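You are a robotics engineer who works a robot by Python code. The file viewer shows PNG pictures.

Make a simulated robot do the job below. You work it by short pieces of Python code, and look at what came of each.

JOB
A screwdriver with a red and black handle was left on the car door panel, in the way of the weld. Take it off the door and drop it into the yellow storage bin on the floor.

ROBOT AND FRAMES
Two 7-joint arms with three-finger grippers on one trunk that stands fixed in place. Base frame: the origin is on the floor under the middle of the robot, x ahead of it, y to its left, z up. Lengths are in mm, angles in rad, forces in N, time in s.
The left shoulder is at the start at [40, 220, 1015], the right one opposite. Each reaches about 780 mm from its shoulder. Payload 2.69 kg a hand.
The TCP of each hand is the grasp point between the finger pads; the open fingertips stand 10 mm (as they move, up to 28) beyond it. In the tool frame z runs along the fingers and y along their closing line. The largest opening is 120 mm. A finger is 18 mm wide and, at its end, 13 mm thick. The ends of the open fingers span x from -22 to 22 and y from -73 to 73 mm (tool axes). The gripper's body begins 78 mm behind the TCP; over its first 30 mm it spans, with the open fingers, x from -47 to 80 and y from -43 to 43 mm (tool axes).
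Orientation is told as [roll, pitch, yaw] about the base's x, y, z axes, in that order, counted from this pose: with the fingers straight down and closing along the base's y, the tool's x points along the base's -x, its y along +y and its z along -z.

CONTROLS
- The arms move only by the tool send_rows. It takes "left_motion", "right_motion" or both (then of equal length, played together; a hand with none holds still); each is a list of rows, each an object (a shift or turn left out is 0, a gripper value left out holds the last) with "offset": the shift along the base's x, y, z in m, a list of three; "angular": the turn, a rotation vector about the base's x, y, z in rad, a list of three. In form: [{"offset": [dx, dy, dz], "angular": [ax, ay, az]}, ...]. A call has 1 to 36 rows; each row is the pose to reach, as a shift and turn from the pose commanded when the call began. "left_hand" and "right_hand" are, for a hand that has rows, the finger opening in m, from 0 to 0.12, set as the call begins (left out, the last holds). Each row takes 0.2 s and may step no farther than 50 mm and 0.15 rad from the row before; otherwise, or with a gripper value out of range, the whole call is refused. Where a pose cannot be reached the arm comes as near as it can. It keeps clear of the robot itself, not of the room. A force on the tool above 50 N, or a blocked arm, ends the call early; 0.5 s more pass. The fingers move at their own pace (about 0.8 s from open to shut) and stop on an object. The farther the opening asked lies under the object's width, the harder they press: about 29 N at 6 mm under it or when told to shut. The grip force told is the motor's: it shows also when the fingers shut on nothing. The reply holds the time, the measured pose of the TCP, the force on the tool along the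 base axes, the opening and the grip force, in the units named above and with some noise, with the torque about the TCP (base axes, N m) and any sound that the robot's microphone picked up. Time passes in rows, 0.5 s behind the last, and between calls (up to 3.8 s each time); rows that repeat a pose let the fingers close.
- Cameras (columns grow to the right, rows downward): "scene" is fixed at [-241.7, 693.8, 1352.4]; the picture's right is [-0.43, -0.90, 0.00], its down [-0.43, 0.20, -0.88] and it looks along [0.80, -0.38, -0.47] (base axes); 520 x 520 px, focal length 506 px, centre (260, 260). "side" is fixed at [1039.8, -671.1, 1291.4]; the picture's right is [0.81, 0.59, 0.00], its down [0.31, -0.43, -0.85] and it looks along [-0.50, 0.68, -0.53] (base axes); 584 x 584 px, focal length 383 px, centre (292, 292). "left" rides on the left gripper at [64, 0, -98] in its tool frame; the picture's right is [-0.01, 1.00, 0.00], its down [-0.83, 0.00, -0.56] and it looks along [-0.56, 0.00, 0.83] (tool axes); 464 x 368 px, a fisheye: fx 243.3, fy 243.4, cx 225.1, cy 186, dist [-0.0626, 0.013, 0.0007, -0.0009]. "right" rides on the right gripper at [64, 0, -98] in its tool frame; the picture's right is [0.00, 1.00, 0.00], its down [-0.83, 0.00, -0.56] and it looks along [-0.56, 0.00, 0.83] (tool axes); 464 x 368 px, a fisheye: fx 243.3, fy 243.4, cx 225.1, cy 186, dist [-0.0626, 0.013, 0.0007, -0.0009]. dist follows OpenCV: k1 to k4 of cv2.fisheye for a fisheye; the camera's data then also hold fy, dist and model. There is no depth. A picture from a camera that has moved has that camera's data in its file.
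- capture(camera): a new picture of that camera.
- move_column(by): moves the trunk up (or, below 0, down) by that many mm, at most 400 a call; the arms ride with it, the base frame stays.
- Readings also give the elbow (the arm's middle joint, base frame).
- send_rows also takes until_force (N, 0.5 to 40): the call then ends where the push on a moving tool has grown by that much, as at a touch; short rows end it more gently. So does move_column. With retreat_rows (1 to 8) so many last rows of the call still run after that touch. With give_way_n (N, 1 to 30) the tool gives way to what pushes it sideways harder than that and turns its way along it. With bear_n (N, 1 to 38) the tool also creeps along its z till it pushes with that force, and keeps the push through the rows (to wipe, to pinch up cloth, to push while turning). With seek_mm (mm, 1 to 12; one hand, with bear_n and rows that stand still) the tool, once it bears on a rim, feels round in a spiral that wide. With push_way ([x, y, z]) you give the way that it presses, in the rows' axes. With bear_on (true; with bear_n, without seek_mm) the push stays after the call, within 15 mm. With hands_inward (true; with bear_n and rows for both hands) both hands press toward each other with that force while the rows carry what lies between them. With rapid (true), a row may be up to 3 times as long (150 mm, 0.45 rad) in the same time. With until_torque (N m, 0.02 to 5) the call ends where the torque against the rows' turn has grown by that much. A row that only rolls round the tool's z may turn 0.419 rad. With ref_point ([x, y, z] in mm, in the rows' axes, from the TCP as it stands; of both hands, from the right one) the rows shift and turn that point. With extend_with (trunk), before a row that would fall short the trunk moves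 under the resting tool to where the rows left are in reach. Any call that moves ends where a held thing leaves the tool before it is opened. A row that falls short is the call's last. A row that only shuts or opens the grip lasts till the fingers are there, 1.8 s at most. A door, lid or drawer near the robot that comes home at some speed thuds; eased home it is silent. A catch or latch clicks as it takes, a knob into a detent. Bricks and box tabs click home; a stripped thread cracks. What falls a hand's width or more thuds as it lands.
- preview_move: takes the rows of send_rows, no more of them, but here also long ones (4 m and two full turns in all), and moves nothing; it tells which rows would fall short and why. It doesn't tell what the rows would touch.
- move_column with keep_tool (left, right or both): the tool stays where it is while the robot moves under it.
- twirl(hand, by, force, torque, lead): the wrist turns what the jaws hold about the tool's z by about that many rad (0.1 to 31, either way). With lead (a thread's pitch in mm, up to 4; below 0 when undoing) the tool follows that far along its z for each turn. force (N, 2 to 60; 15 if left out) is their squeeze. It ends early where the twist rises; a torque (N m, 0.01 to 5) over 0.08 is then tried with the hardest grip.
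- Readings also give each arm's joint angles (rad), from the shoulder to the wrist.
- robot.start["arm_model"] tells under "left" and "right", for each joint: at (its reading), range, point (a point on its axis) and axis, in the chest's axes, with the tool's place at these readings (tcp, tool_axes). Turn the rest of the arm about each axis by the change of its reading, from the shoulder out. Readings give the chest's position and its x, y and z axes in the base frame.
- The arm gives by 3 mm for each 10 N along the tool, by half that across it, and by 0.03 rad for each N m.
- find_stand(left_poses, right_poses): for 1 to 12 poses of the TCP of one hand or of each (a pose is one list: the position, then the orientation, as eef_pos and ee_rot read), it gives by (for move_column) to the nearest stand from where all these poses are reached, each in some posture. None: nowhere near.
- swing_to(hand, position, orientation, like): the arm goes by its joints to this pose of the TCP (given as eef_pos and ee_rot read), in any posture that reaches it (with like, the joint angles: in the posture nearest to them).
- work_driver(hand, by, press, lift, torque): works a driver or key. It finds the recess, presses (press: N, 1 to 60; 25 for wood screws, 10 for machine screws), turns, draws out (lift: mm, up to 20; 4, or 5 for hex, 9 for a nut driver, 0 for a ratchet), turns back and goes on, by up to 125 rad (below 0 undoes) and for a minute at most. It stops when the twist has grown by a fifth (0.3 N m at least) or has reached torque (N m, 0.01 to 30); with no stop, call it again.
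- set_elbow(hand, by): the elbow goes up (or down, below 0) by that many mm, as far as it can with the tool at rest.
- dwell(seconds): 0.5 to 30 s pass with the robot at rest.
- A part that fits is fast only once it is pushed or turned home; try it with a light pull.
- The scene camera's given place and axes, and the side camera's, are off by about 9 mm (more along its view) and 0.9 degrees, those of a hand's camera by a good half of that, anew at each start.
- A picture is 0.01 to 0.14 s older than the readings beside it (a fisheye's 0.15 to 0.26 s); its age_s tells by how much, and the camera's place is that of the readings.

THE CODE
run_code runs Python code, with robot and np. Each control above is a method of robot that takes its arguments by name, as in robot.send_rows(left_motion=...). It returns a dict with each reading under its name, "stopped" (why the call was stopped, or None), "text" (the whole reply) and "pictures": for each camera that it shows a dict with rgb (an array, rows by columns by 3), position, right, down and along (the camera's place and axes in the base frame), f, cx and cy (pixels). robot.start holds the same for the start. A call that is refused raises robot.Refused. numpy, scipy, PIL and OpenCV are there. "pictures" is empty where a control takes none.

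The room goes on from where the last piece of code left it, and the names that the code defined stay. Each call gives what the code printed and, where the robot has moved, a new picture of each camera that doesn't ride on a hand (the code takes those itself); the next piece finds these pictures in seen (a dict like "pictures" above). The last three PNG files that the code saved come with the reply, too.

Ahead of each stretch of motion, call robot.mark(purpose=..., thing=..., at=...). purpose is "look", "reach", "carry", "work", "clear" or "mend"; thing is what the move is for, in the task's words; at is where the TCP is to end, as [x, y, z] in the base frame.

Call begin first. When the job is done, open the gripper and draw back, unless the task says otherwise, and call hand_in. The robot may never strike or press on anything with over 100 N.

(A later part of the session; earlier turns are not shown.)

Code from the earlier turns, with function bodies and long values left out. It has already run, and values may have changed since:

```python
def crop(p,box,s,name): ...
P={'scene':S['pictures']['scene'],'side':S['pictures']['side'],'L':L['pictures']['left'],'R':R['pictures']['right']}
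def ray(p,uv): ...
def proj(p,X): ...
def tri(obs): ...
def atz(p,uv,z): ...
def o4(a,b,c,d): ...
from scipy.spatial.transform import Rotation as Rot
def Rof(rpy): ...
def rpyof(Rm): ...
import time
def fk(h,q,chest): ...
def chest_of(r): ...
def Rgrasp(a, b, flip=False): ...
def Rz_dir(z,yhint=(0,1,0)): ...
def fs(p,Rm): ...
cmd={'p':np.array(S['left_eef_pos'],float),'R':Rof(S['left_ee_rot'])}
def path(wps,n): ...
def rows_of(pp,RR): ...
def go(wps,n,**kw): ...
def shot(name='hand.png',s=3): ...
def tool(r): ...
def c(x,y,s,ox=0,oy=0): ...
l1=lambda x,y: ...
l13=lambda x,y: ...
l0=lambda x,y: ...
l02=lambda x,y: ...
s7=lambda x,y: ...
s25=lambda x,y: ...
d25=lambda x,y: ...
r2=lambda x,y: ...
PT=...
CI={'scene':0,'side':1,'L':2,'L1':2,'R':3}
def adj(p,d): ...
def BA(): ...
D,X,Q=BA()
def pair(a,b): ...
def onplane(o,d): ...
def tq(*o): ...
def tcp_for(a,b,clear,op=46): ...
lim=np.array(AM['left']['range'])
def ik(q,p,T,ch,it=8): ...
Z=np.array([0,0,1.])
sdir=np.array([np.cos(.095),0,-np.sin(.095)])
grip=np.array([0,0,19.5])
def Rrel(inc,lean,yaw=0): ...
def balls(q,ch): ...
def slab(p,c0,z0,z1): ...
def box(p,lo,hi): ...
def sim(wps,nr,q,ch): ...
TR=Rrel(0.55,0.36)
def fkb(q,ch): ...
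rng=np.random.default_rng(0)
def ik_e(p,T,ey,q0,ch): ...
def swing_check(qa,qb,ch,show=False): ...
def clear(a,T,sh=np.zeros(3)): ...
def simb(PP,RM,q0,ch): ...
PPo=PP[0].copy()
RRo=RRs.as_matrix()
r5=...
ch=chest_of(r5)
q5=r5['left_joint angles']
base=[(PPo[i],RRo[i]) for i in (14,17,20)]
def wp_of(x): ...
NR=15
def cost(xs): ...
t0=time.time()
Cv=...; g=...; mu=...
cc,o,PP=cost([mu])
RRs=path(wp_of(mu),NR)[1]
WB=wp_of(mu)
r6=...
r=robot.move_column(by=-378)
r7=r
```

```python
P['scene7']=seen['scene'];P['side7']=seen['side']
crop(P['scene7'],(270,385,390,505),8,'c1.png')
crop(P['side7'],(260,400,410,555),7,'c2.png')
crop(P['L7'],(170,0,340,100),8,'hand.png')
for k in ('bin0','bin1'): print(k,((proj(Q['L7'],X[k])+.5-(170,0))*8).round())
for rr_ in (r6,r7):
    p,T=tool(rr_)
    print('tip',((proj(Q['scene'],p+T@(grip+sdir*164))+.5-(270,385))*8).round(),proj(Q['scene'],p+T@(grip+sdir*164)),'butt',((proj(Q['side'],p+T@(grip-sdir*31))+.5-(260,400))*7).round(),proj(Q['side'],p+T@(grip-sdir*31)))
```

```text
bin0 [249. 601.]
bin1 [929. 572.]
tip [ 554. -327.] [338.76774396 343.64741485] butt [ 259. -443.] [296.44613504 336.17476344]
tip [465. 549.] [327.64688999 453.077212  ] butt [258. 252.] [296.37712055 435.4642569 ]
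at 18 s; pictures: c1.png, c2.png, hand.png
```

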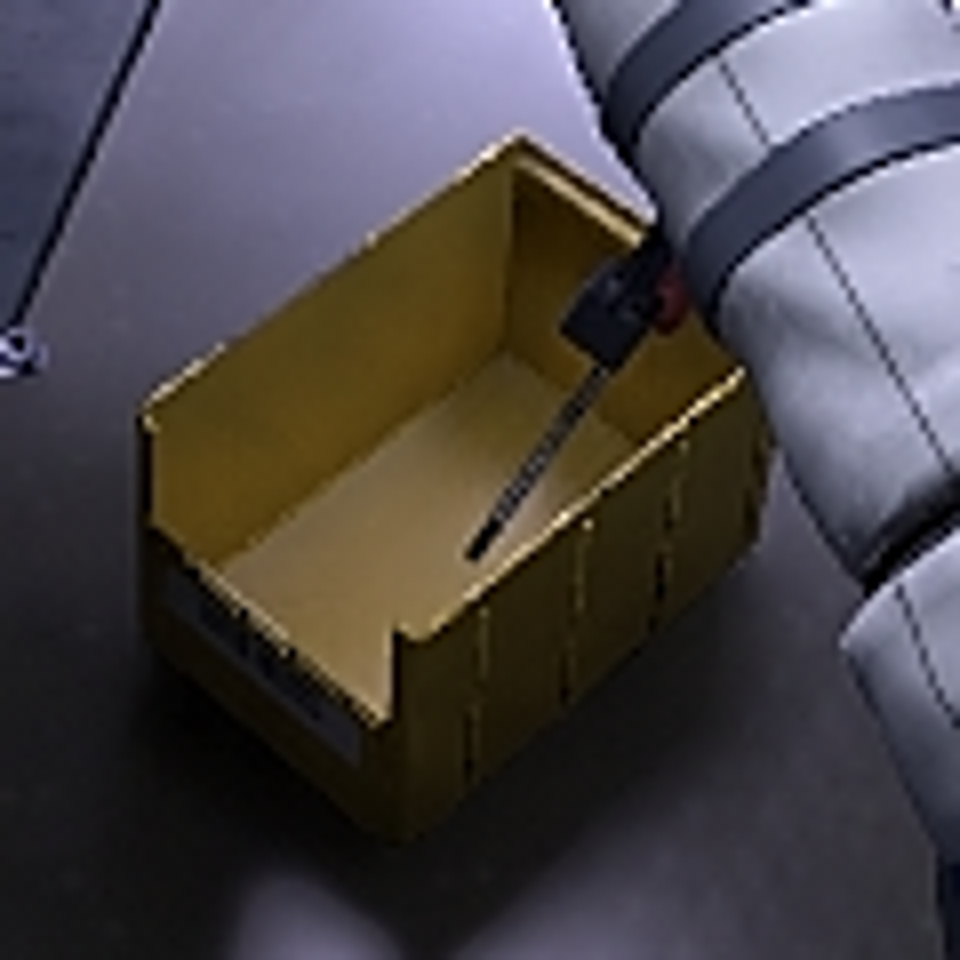

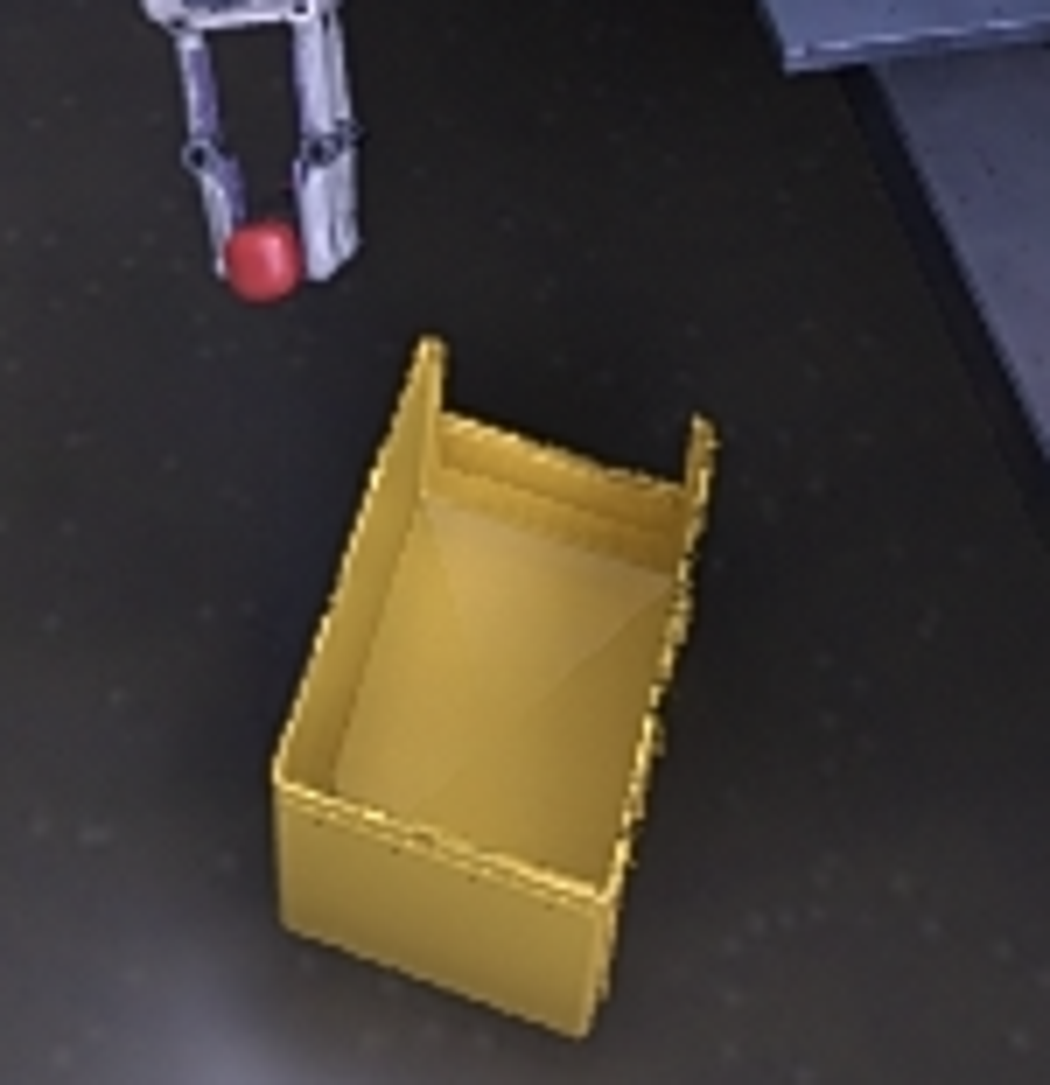

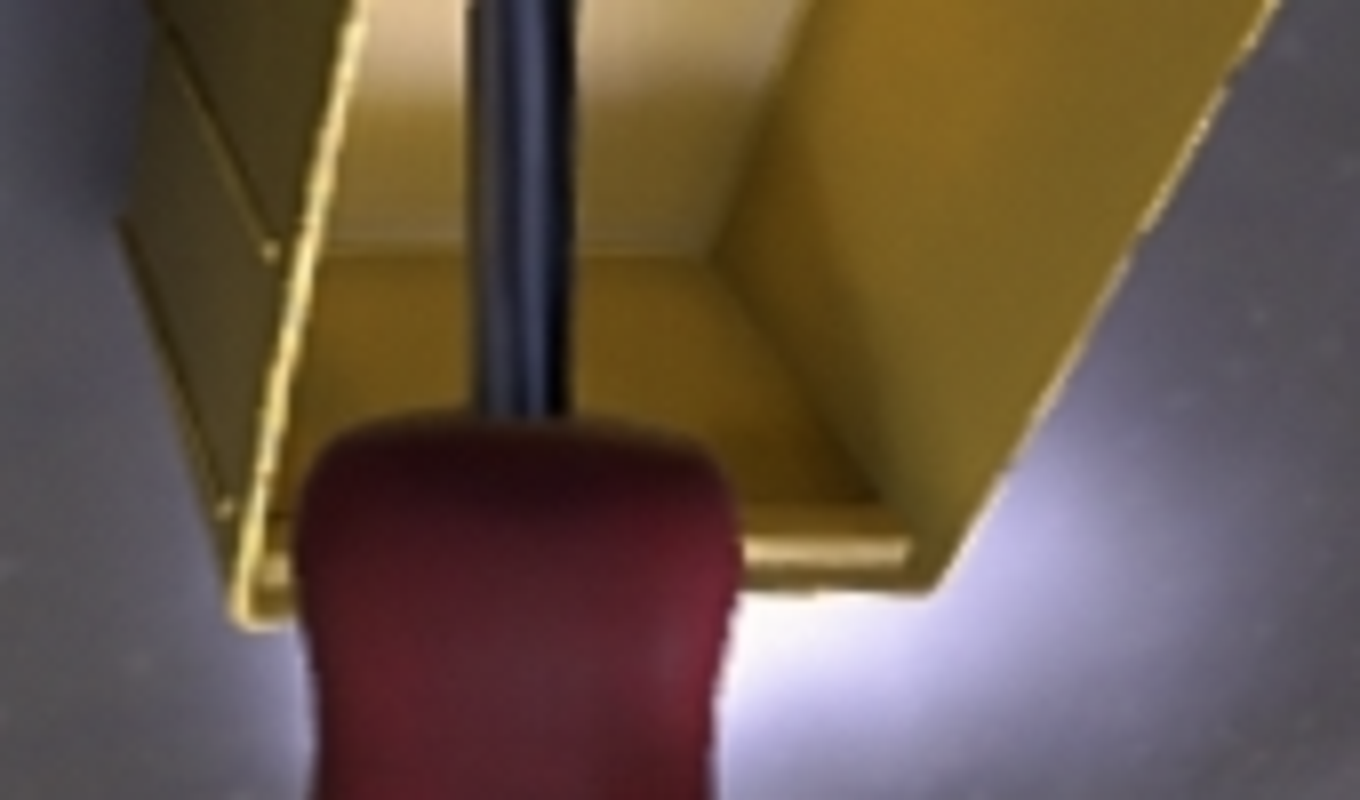

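```python
CI['L7']=2
l7=lambda x,y:('L7',c(x,y,8,170,0));s8=lambda x,y:('scene',c(x,y,8,270,385));d7=lambda x,y:('side',c(x,y,7,260,400))
PT['bin0'].append(l7(242,624));PT['bin1'].append(l7(930,592))
PT['fl_bf']=[l7(712,255),s8(505,350)];PT['out_bn']=[l7(120,222),s8(757,545),d7(283,922)]
PT['lip_n']=[s8(380,720),d7(442,415)];PT['lip_f']=[s8(157,528),d7(684,486)]
PT['tip7']=[s8(469,560),('side',proj(Q['side'],p+T@(grip+sdir*164)))];del PT['tip7']
D,X,Q=BA()
Bc=np.mean([X['bin%d'%i] for i in range(4)],0);e=X['bin2']+X['bin3']-X['bin0']-X['bin1'];e[2]=0;e/=np.linalg.norm(e);w=np.array([e[1],-e[0],0])
def inb(p): return np.array([(p-Bc)@w,(p-Bc)@e,p[2]]).round(1)
print(Bc,e)
for k in ('bin0','bin1','bin2','bin3','fl_bf','out_bn','lip_n','lip_f'): print(k,inb(X[k]))
print('floor front',inb(atz(Q['side'],d7(424,495)[1],4)),inb(atz(Q['side'],d7(672,577)[1],4)))
ch=chest_of(r7);sh=fk('left',r7['left_joint angles'],ch)[0][1];print(sh)
for inc in (.45,.55,.65):
  for lean in (.25,.36,.5):
    T=Rrel(inc,lean);ge=100-164*np.cos(inc)-3
    for z in range(320,100,-2):
        g=Bc*[1,1,0]+e*ge-w*15+Z*z;p=g-T@grip
        if np.linalg.norm(p-220.4*T[:,2]-sh)>557:break
    print(inc,lean,p.round(),'grip',inb(g),'tip',inb(g+T@sdir*164),'butt',inb(g-T@sdir*46))
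```

```text
[[ -8.38    5.472 -17.373   0.011   0.01   -0.005]
 [  0.869  -1.623   1.703   0.01   -0.002   0.004]
 [ -4.598   2.313  -4.611  -0.008   0.004  -0.013]
 [  6.149   0.276   1.479   0.003  -0.001  -0.007]] [ 9.81202164 27.50644441]
hole [564.1 481.2 977.8] [1.5 0.7 1.8] [[-0.1, 0.6], [-0.5, 0.8], [0.3, -0.2]]
h1 [690.6 713.6 941.8] [3.1 1.7 2.4] [[-0.3, -0.1], [-0.2, -0.3]]
h2 [688.6 641.9 947.3] [3.5 1.4 2.6] [[-0.2, -0.0], [-0.1, -0.2]]
h3 [740.2 655.2 945. ] [4.3 1.5 2.8] [[0.1, 0.0], [0.1, 0.1]]
k1 [656.3 563.5 950.4] [3.9 0.9 3. ] [[-0.1, -0.0], [-0.1, -0.1]]
k2 [551.5 579.4 948.5] [1.8 0.8 2.3] [[0.1, -0.0], [0.3, 0.1]]
tip [436.1 621.  949. ] [1.7 1.3 1.9] [[0.0, 0.0], [0.0, 0.0]]
b1 [419.3 351.3 563.9] [2.  1.5 2.9] [[0.2, 0.0], [0.1, -0.0], [-0.1, 0.0]]
b2 [381.  395.2 564.4] [1.9 1.5 2.9] [[0.2, 0.2], [0.1, -0.0], [-0.1, -0.2]]
d1 [ 398.3  317.9 1009.9] [1.2 0.7 2. ] [[0.1, 0.1], [0.2, 0.1]]
d2 [ 345.6  371.6 1009.5] [0.9 0.7 1.9] [[-0.1, -0.1], [-0.2, -0.1]]
d3 [ 293.7  425.  1010.1] [0.9 0.9 1.8] [[-0.1, -0.1], [-0.2, -0.1]]
d4 [ 237.5  483.4 1010. ] [1.1 1.2 1.7] [[-0.1, -0.1], [-0.1, -0.1]]
d0 [ 449.7  263.8 1006.9] [1.9 1.1 2.3] [[0.2, 0.1], [0.3, 0.1]]
dc [737.7 -51.1 996.7] [3.1 2.  1.8] [[0.0, -0.5], [-0.0, 0.2], [0.2, -0.2]]
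pc [815.7 -36.4 564.9] [2.7 2.4 2.6] [[0.2, 0.3], [0.5, -0.3], [-0.4, -0.1]]
butt [571.4 481.4 968.4] [3.2 2.2 3.2] [[-0.1, -0.1], [-0.2, -0.4], [0.1, 0.3]]
bin0 [ 676.6 -144.4  121.1] [2.2 3.1 3.4] [[-0.0, -0.5], [-0.3, 0.1], [-0.3, -0.8], [0.2, 0.1], [0.1, -0.2]]
bin1 [ 815.2 -103.2  120.3] [3.1 2.7 3.2] [[0.6, 0.0], [-0.1, -0.0], [0.1, 0.1], [-0.1, 0.2], [0.2, -0.2]]
bin2 [748.  118.9 122.8] [3.1 2.7 4.4] [[0.2, -0.6], [0.4, 0.1], [1.0, -1.1], [-0.4, -0.4]]
bin3 [611.7  82.6 118.1] [2.7 2.8 4.3] [[0.2, 0.6], [0.0, -0.1], [-1.3, 0.7], [0.9, 0.6]]
m1 [651.5 343.9 939.5] [1.9 1.2 1.8] [[-0.2, -0.5], [0.3, 0.1], [0.1, 2.1]]
fl_bf [809.2 -99.2   3.3] [18.5 11.5 23.2] [[-0.2, -0.2], [-0.2, -0.6]]
out_bn [ 675.9 -137.5   -8.4] [2.2 3.1 4.9] [[0.1, 0.6], [-0.7, 1.0], [-0.1, -0.1]]
lip_n [621.8  82.4  63.4] [2.9 3.  4.4] [[0.1, 0.1], [0.2, -0.0]]
lip_f [739.3 117.   64.3] [3.2 3.  4.6] [[-0.4, -0.2], [-0.5, 0.1]]
[ 3.3  0.4  2.6  0.2 -0.1  0.7 -0.5  1.2 -0.5  0.1  0.1 -1.8  0.2 -0.2 -0.1 -0.7 -0.1 -0.1 -1.3 -1.  -1.4  0.5  0.3 -1.1 -0.3  0.8  0.2  0.3 -0.4 -0.5  0.6  0.9  0.8
  0.4 -1.3 -0. ]
[712.87843859 -11.51131364 120.58999752] [-0.28224079  0.9593436   0.        ]
bin0 [ -72.3 -117.2  121.1]
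bin1 [  72.3 -116.9  120.3]
bin2 [ 70.5 115.2 122.8]
bin3 [-70.5 118.9 118.1]
fl_bf [  67.6 -111.3    3.3]
out_bn [ -71.  -110.4   -8.4]
lip_n [-60.9 115.8  63.4]
lip_f [ 61.6 115.9  64.3]
floor front [-66.9 107.9   4. ] [ 64.2 106.4   4. ]
[130.172 219.6   634.918]
0.45 0.25 [705. -56. 266.] grip [-15.  -50.7 250. ] tip [-15.   97.  178.7] butt [-15.  -92.1 270. ]
0.45 0.36 [704. -57. 230.] grip [-15.  -50.7 214. ] tip [-15.   97.  142.7] butt [-15.  -92.1 234. ]
0.45 0.5 [701. -58. 203.] grip [-15.  -50.7 188. ] tip [-15.   97.  116.7] butt [-15.  -92.1 208. ]
0.55 0.25 [703. -47. 239.] grip [-15.  -42.8 224. ] tip [-15.   97.  138.3] butt [-15. -82. 248.]
0.55 0.36 [701. -48. 209.] grip [-15.  -42.8 194. ] tip [-15.   97.  108.3] butt [-15. -82. 218.]
0.55 0.5 [699. -49. 186.] grip [-15.  -42.8 172. ] tip [-15.   97.   86.3] butt [-15. -82. 196.]
0.65 0.25 [700. -37. 222.] grip [-15.  -33.6 208. ] tip [-15.   97.  108.7] butt [-15.  -70.2 235.8]
0.65 0.36 [698. -38. 193.] grip [-15.  -33.6 180. ] tip [-15.   97.   80.7] butt [-15.  -70.2 207.8]
0.65 0.5 [696. -39. 174.] grip [-15.  -33.6 162. ] tip [-15.   97.   62.7] butt [-15.  -70.2 189.8]
at 18 s; pictures: none, as the robot has not moved
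```

```python
inc=.58;TF=Rrel(inc,.43);ge=96-164*np.cos(inc)
for z in range(320,100,-1):
    g=Bc*[1,1,0]+e*ge-w*14+Z*z;pF=g-TF@grip
    if np.linalg.norm(pF-220.4*TF[:,2]-sh)>554:break
print(pF,inb(g),inb(g+TF@sdir*164))
mid=cmd['p']+(pF-cmd['p'])*[.68,.68,.42]
WC=[(mid,Rrel(.565,.395)),(pF,TF)];pp,RR=path(WC,9)
o=simb(pp[None],RR.as_matrix()[None],r7['left_joint angles'],ch)
for i in range(9): print('tip',inb(pp[i]+RR[i].apply(grip+sdir*164)),o[0,i,:7].round(2),'plate',o[0,i,8].round(),'elbow',o[0,i,10:].round())
tips=np.array([inb(pp[i]+RR[i].apply(grip+sdir*164)) for i in range(9)])
if o[0,:,8].min()>35 and np.all((tips[:,2]>150)|(tips[:,0]>-40)):
    robot.mark(purpose='carry',thing='screwdriver with a red and black handle',at=[float(x) for x in pF])
    r=go(WC,9)
    if r:
        r8=r;P['L8']=shot();Q['L8']=adj(P['L8'],D[2]);p,T=tool(r)
        print('grip',inb(p+T@grip),'tip',inb(p+T@(grip+sdir*164)),'butt',inb(p+T@(grip-sdir*46)))
        crop(robot.capture(camera='scene')['pictures']['scene'],(270,385,390,505),8,'c1.png')
        crop(robot.capture(camera='side')['pictures']['side'],(260,400,410,555),7,'c2.png')
```

```text
[700.14103834 -46.49131337 198.74561932] [-14.  -41.2 185. ] [-14.   96.   95.1]
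tip [-109.3  144.2  219.2] [ 2.75 -0.04  0.48  1.68  0.05  0.34 -1.16] plate 91.0 elbow [411. 194. 711.   0.]
tip [-96.8 138.  211.6] [ 2.71 -0.05  0.48  1.6   0.04  0.31 -1.17] plate 86.0 elbow [414. 191. 700.   0.]
tip [-77.2 128.3 198.6] [ 2.64 -0.07  0.47  1.47  0.03  0.26 -1.17] plate 79.0 elbow [417. 187. 679.   0.]
tip [-56.9 118.3 181.4] [ 2.55 -0.09  0.47  1.31  0.01  0.2  -1.18] plate 74.0 elbow [420. 181. 653.   0.]
tip [-40.5 110.  160.7] [ 2.45 -0.11  0.47  1.14 -0.01  0.14 -1.19] plate 73.0 elbow [419. 175. 623.   0.]
tip [-28.2 103.6 136. ] [ 2.33 -0.13  0.48  0.96 -0.04  0.09 -1.21] plate 74.0 elbow [415. 169. 588.   0.]
tip [-20.   99.2 113.6] [ 2.21 -0.15  0.51  0.77 -0.08  0.03 -1.23] plate 81.0 elbow [406. 163. 555.   0.]
tip [-15.5  96.8  99.8] [ 2.11 -0.17  0.54  0.62 -0.1  -0.03 -1.25] plate 90.0 elbow [396. 156. 531.   0.]
tip [-14.   96.   95.1] [ 2.08 -0.18  0.55  0.55 -0.11 -0.05 -1.27] plate 94.0 elbow [392. 153. 522.   0.]
t: 20.1
left_eef_pos: [698.9, -47.9, 198.0]
left_ee_rot: [0.459, -0.663, -1.339]
left_force: [0.0, -0.1, -0.5]
left_ft_torque: [-0.01, -0.02, 0.0]
left_opening: 32.3
left_finger_force: 29.0
left_joint angles: [2.068, -0.185, 0.557, 0.534, -0.134, -0.065, -1.253]
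left_elbow: [391.5, 150.1, 521.4]
right_eef_pos: [417.0, -9.0, 675.3]
right_ee_rot: [-0.001, 0.452, 0.0]
right_force: [-0.3, 0.1, 0.4]
right_ft_torque: [0.0, -0.02, -0.01]
right_opening: 120.1
right_finger_force: 0.1
right_joint angles: [2.957, 0.124, 1.573, 1.168, -0.632, -2.011, 1.272]
right_elbow: [378.7, -231.2, 790.3]
left joints allow a turn about the tool's z of: [2.793, -5.411]
trunk travel left (down, up): [-3.0, 435.0]
chest position: [116.7, -0.6, 649.7]
chest axes: [[0.6736, 0.0, -0.7391], [0.0, 1.0, 0.0], [0.7391, 0.0, 0.6736]]
grip [-15.6 -42.2 184.2] tip [-15.1  95.3  94.7] butt [-15.8 -80.7 209.3]
at 20 s; pictures: scene, side, hand.png, c1.png, c2.png
```

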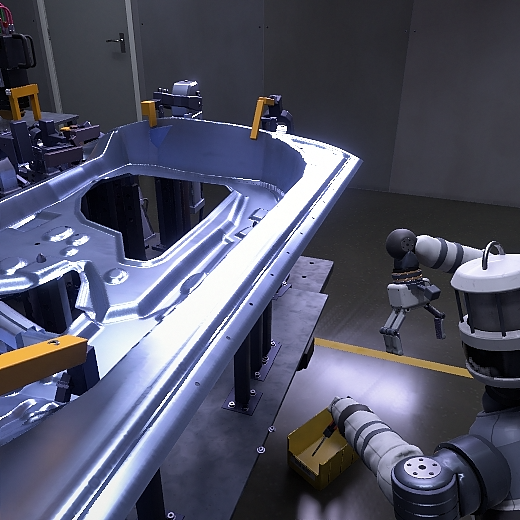

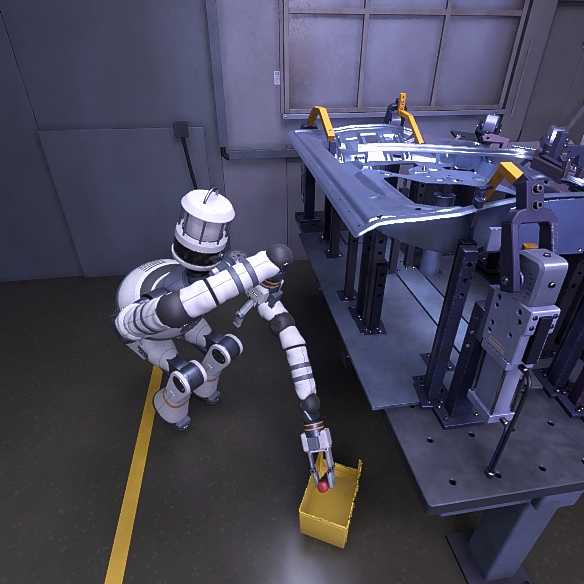

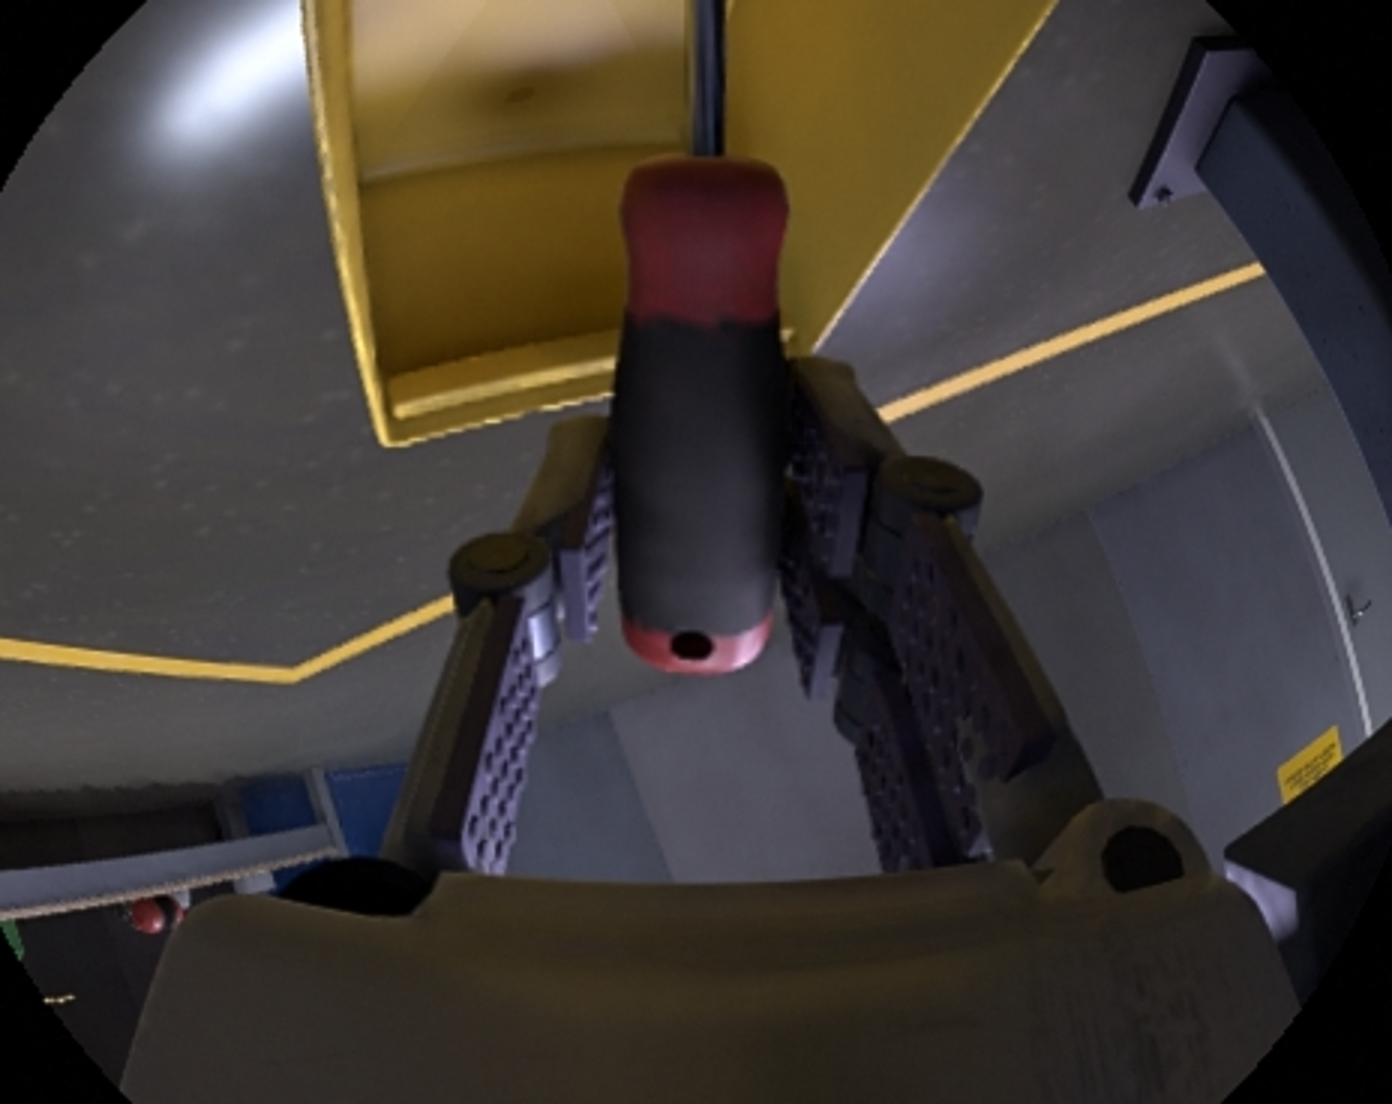

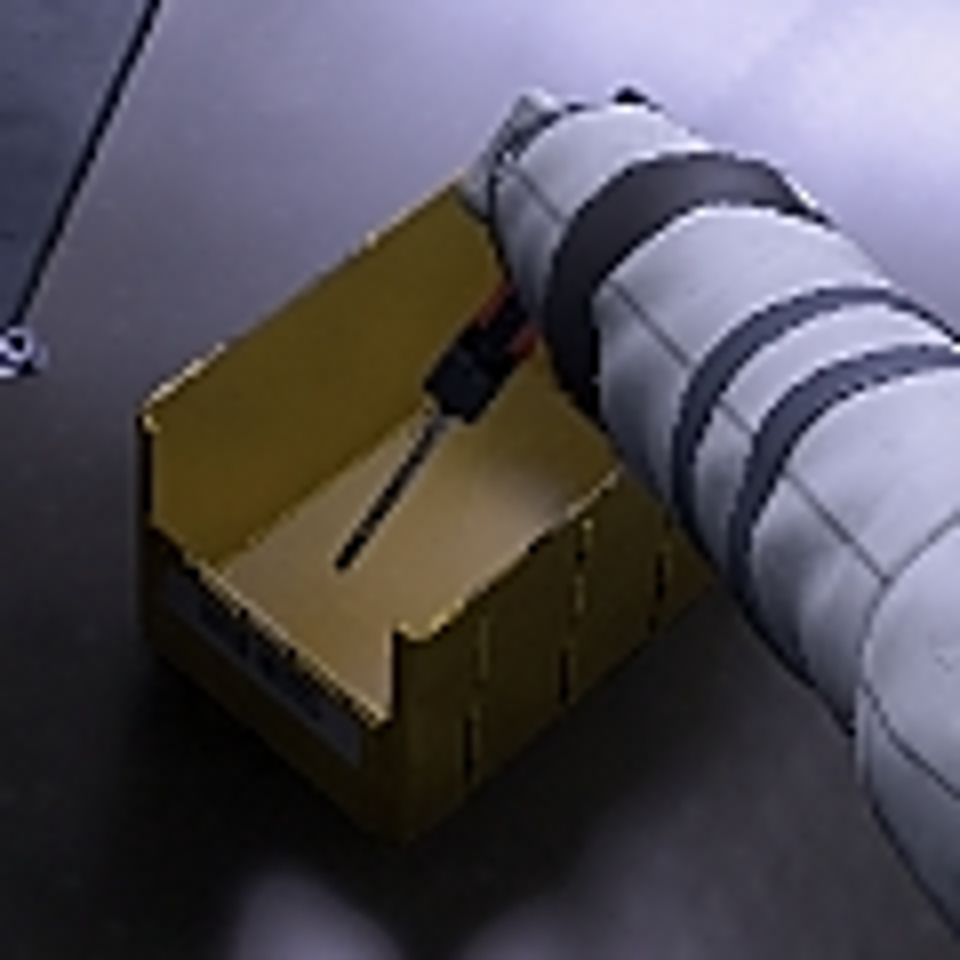

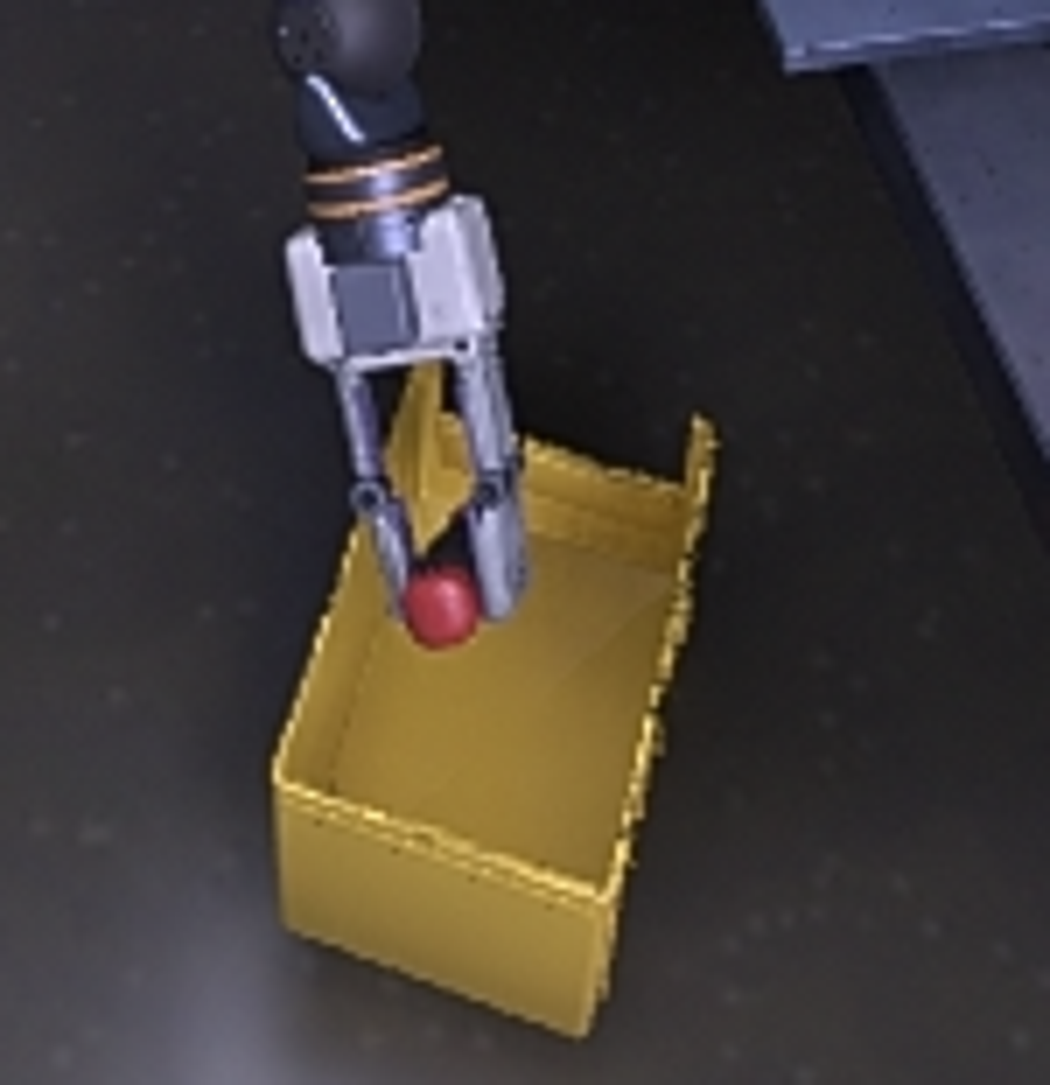

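```python
back=cmd['p']+np.array([-95,15,125])
robot.mark(purpose='clear',thing='screwdriver with a red and black handle',at=[float(x) for x in back])
r=robot.send_rows(left_motion=[{'offset':[0,0,0]}],left_hand=0.09);print(r['text'])
r=go([(back,cmd['R'])],7)
shot()
crop(robot.capture(camera='scene')['pictures']['scene'],(270,385,390,505),8,'c1.png')
crop(robot.capture(camera='side')['pictures']['side'],(260,400,410,555),7,'c2.png')
```

```text
t: 21.5
left_eef_pos: [698.9, -47.8, 197.9]
left_ee_rot: [0.464, -0.665, -1.34]
left_force: [0.4, 0.0, 0.2]
left_mean force: [-0.1, 0.26, -0.4]
left_ft_torque: [-0.03, 0.0, 0.02]
left_opening: 89.6
left_finger_force: 0.1
left_joint angles: [2.072, -0.188, 0.546, 0.536, -0.133, -0.059, -1.248]
left_elbow: [387.5, 150.7, 521.0]
right_eef_pos: [416.9, -8.9, 675.2]
right_ee_rot: [-0.001, 0.452, 0.0]
right_force: [0.2, -1.2, 0.4]
right_mean force: [0.21, 0.17, 0.12]
right_ft_torque: [0.02, -0.03, 0.01]
right_opening: 120.1
right_finger_force: 0.1
right_joint angles: [2.957, 0.124, 1.573, 1.168, -0.632, -2.011, 1.272]
right_elbow: [378.7, -231.2, 790.3]
left joints allow a turn about the tool's z of: [2.793, -5.411]
trunk travel left (down, up): [-3.0, 435.0]
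chest position: [116.6, -0.6, 649.7]
chest axes: [[0.6736, 0.0, -0.7391], [0.0, 1.0, 0.0], [0.7391, 0.0, 0.6736]]
t: 23.3
left_eef_pos: [604.8, -29.7, 322.7]
left_ee_rot: [0.464, -0.665, -1.34]
left_force: [-0.9, -0.2, 0.1]
left_ft_torque: [0.0, 0.01, -0.05]
left_opening: 89.6
left_finger_force: 0.0
left_joint angles: [2.751, -0.075, 0.464, 1.688, 0.033, 0.442, -1.129]
left_elbow: [408.7, 185.1, 708.1]
right_eef_pos: [416.9, -9.0, 675.2]
right_ee_rot: [-0.001, 0.452, 0.0]
right_force: [-0.4, 0.4, 0.2]
right_ft_torque: [-0.03, -0.01, 0.0]
right_opening: 120.1
right_finger_force: 0.0
right_joint angles: [2.957, 0.124, 1.573, 1.168, -0.632, -2.011, 1.272]
right_elbow: [378.7, -231.2, 790.3]
left joints allow a turn about the tool's z of: [0.873, -6.283]
trunk travel left (down, up): [-3.0, 435.0]
chest position: [116.6, -0.6, 649.7]
chest axes: [[0.6737, 0.0, -0.739], [0.0, 1.0, 0.0], [0.739, 0.0, 0.6737]]
at 23 s; pictures: scene, side, hand.png, c1.png, c2.png
```

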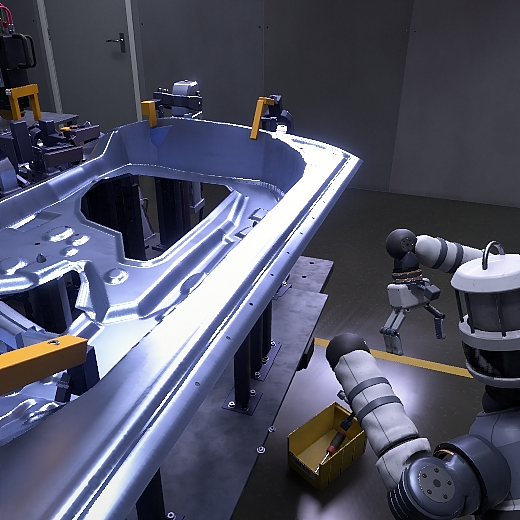

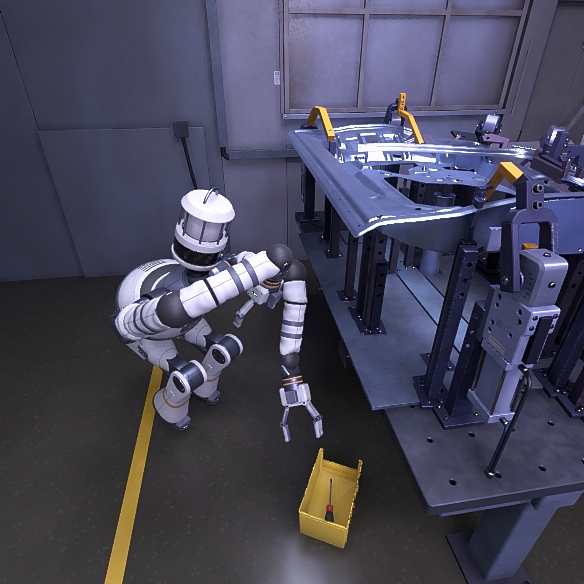

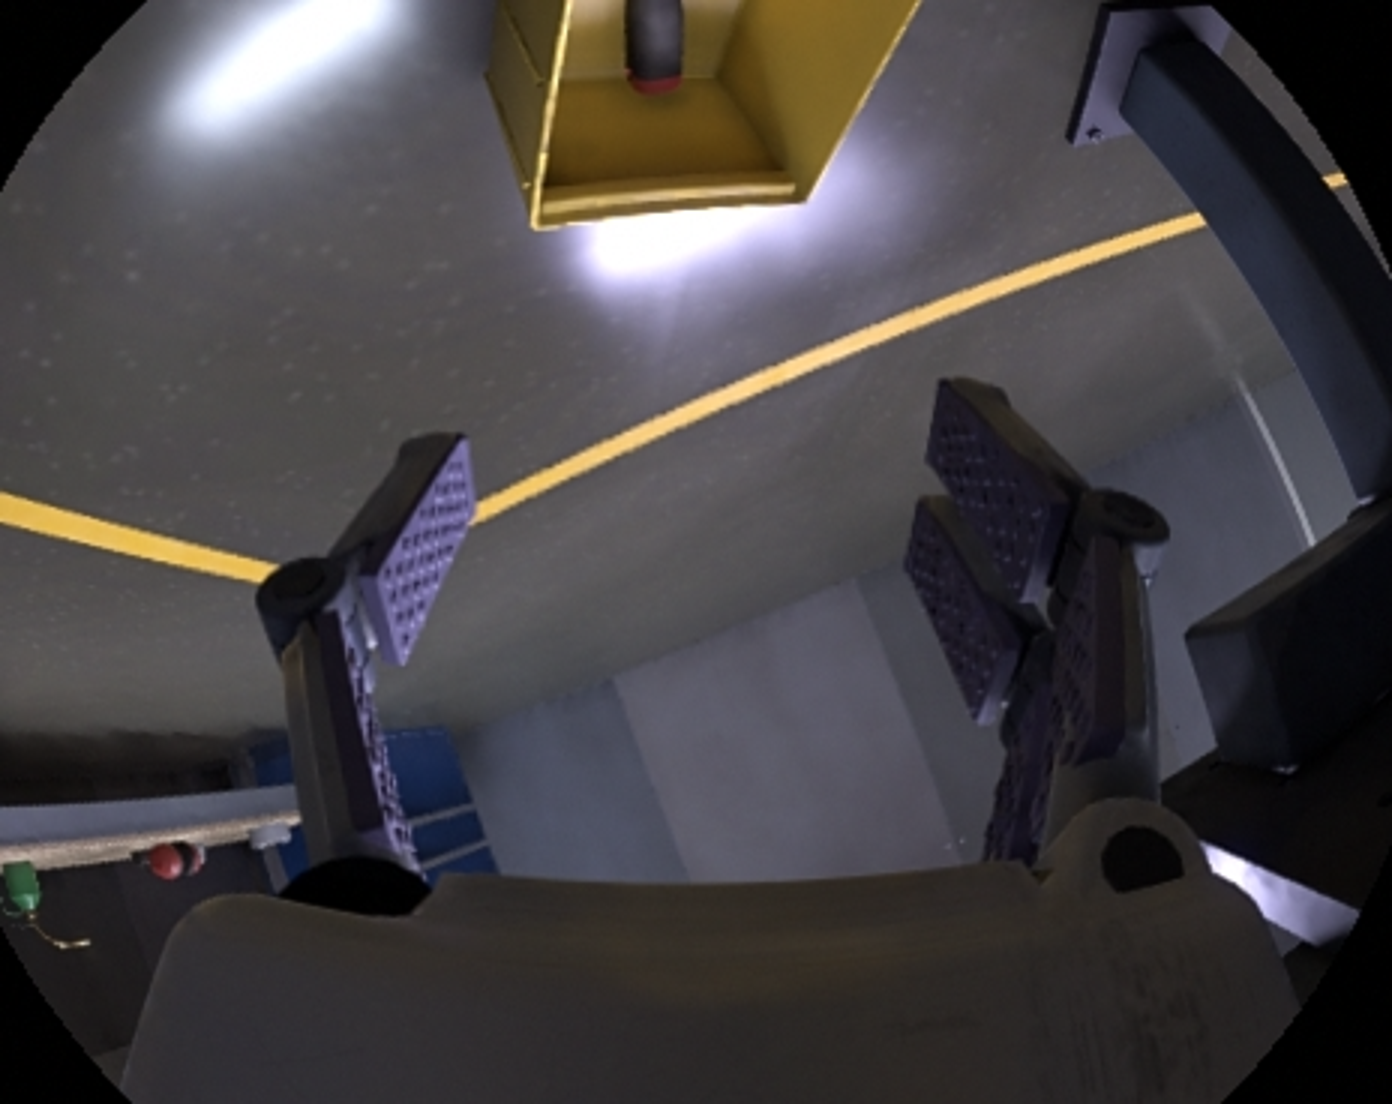

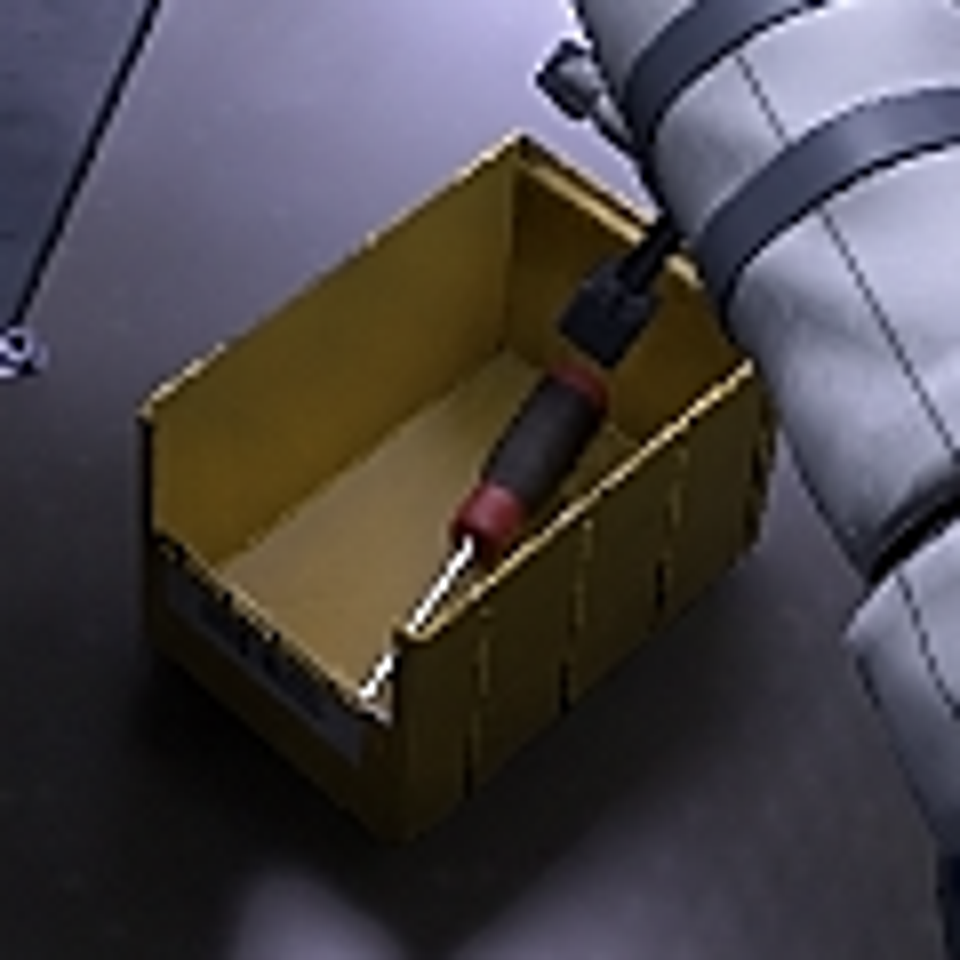

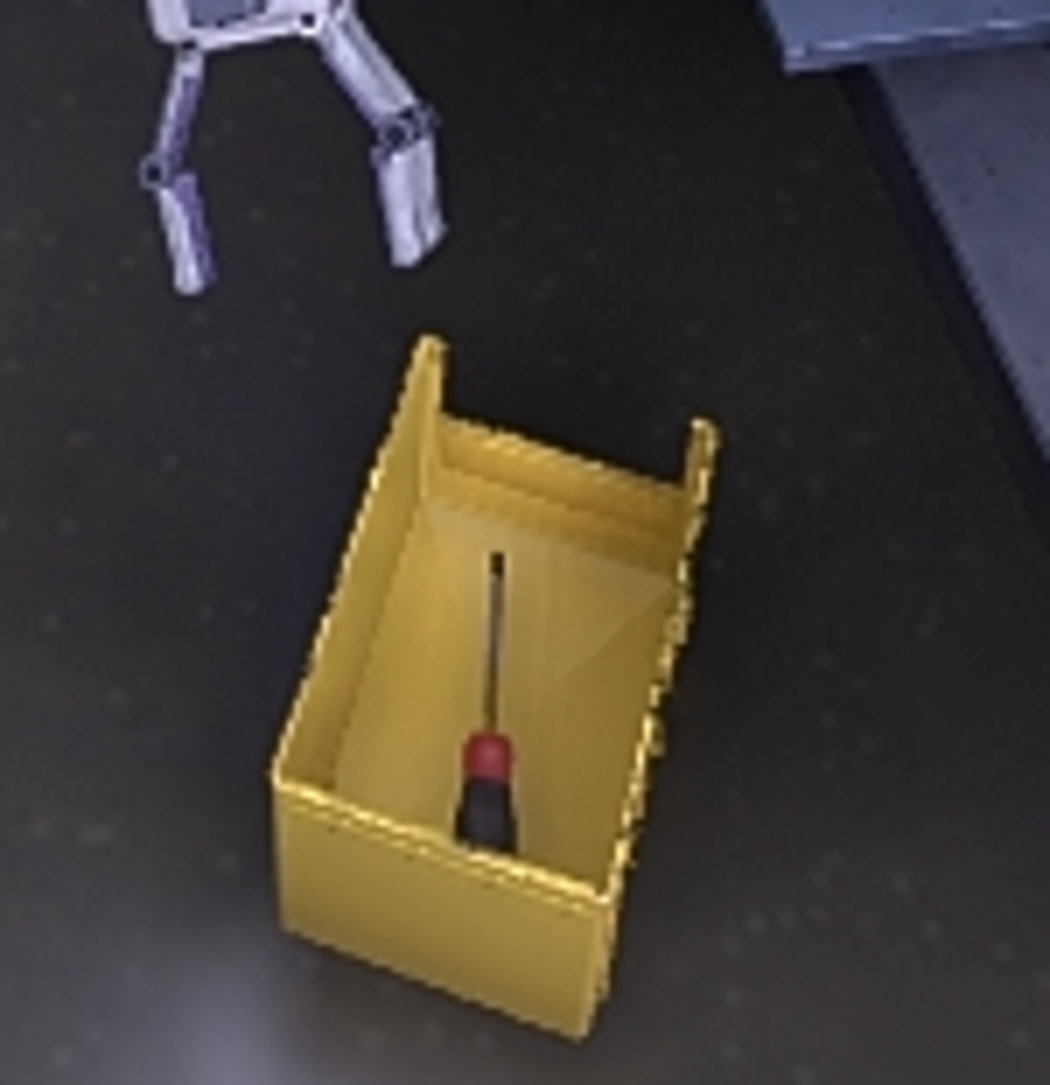

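Request:
hand_in()

```text
Handed in.
```

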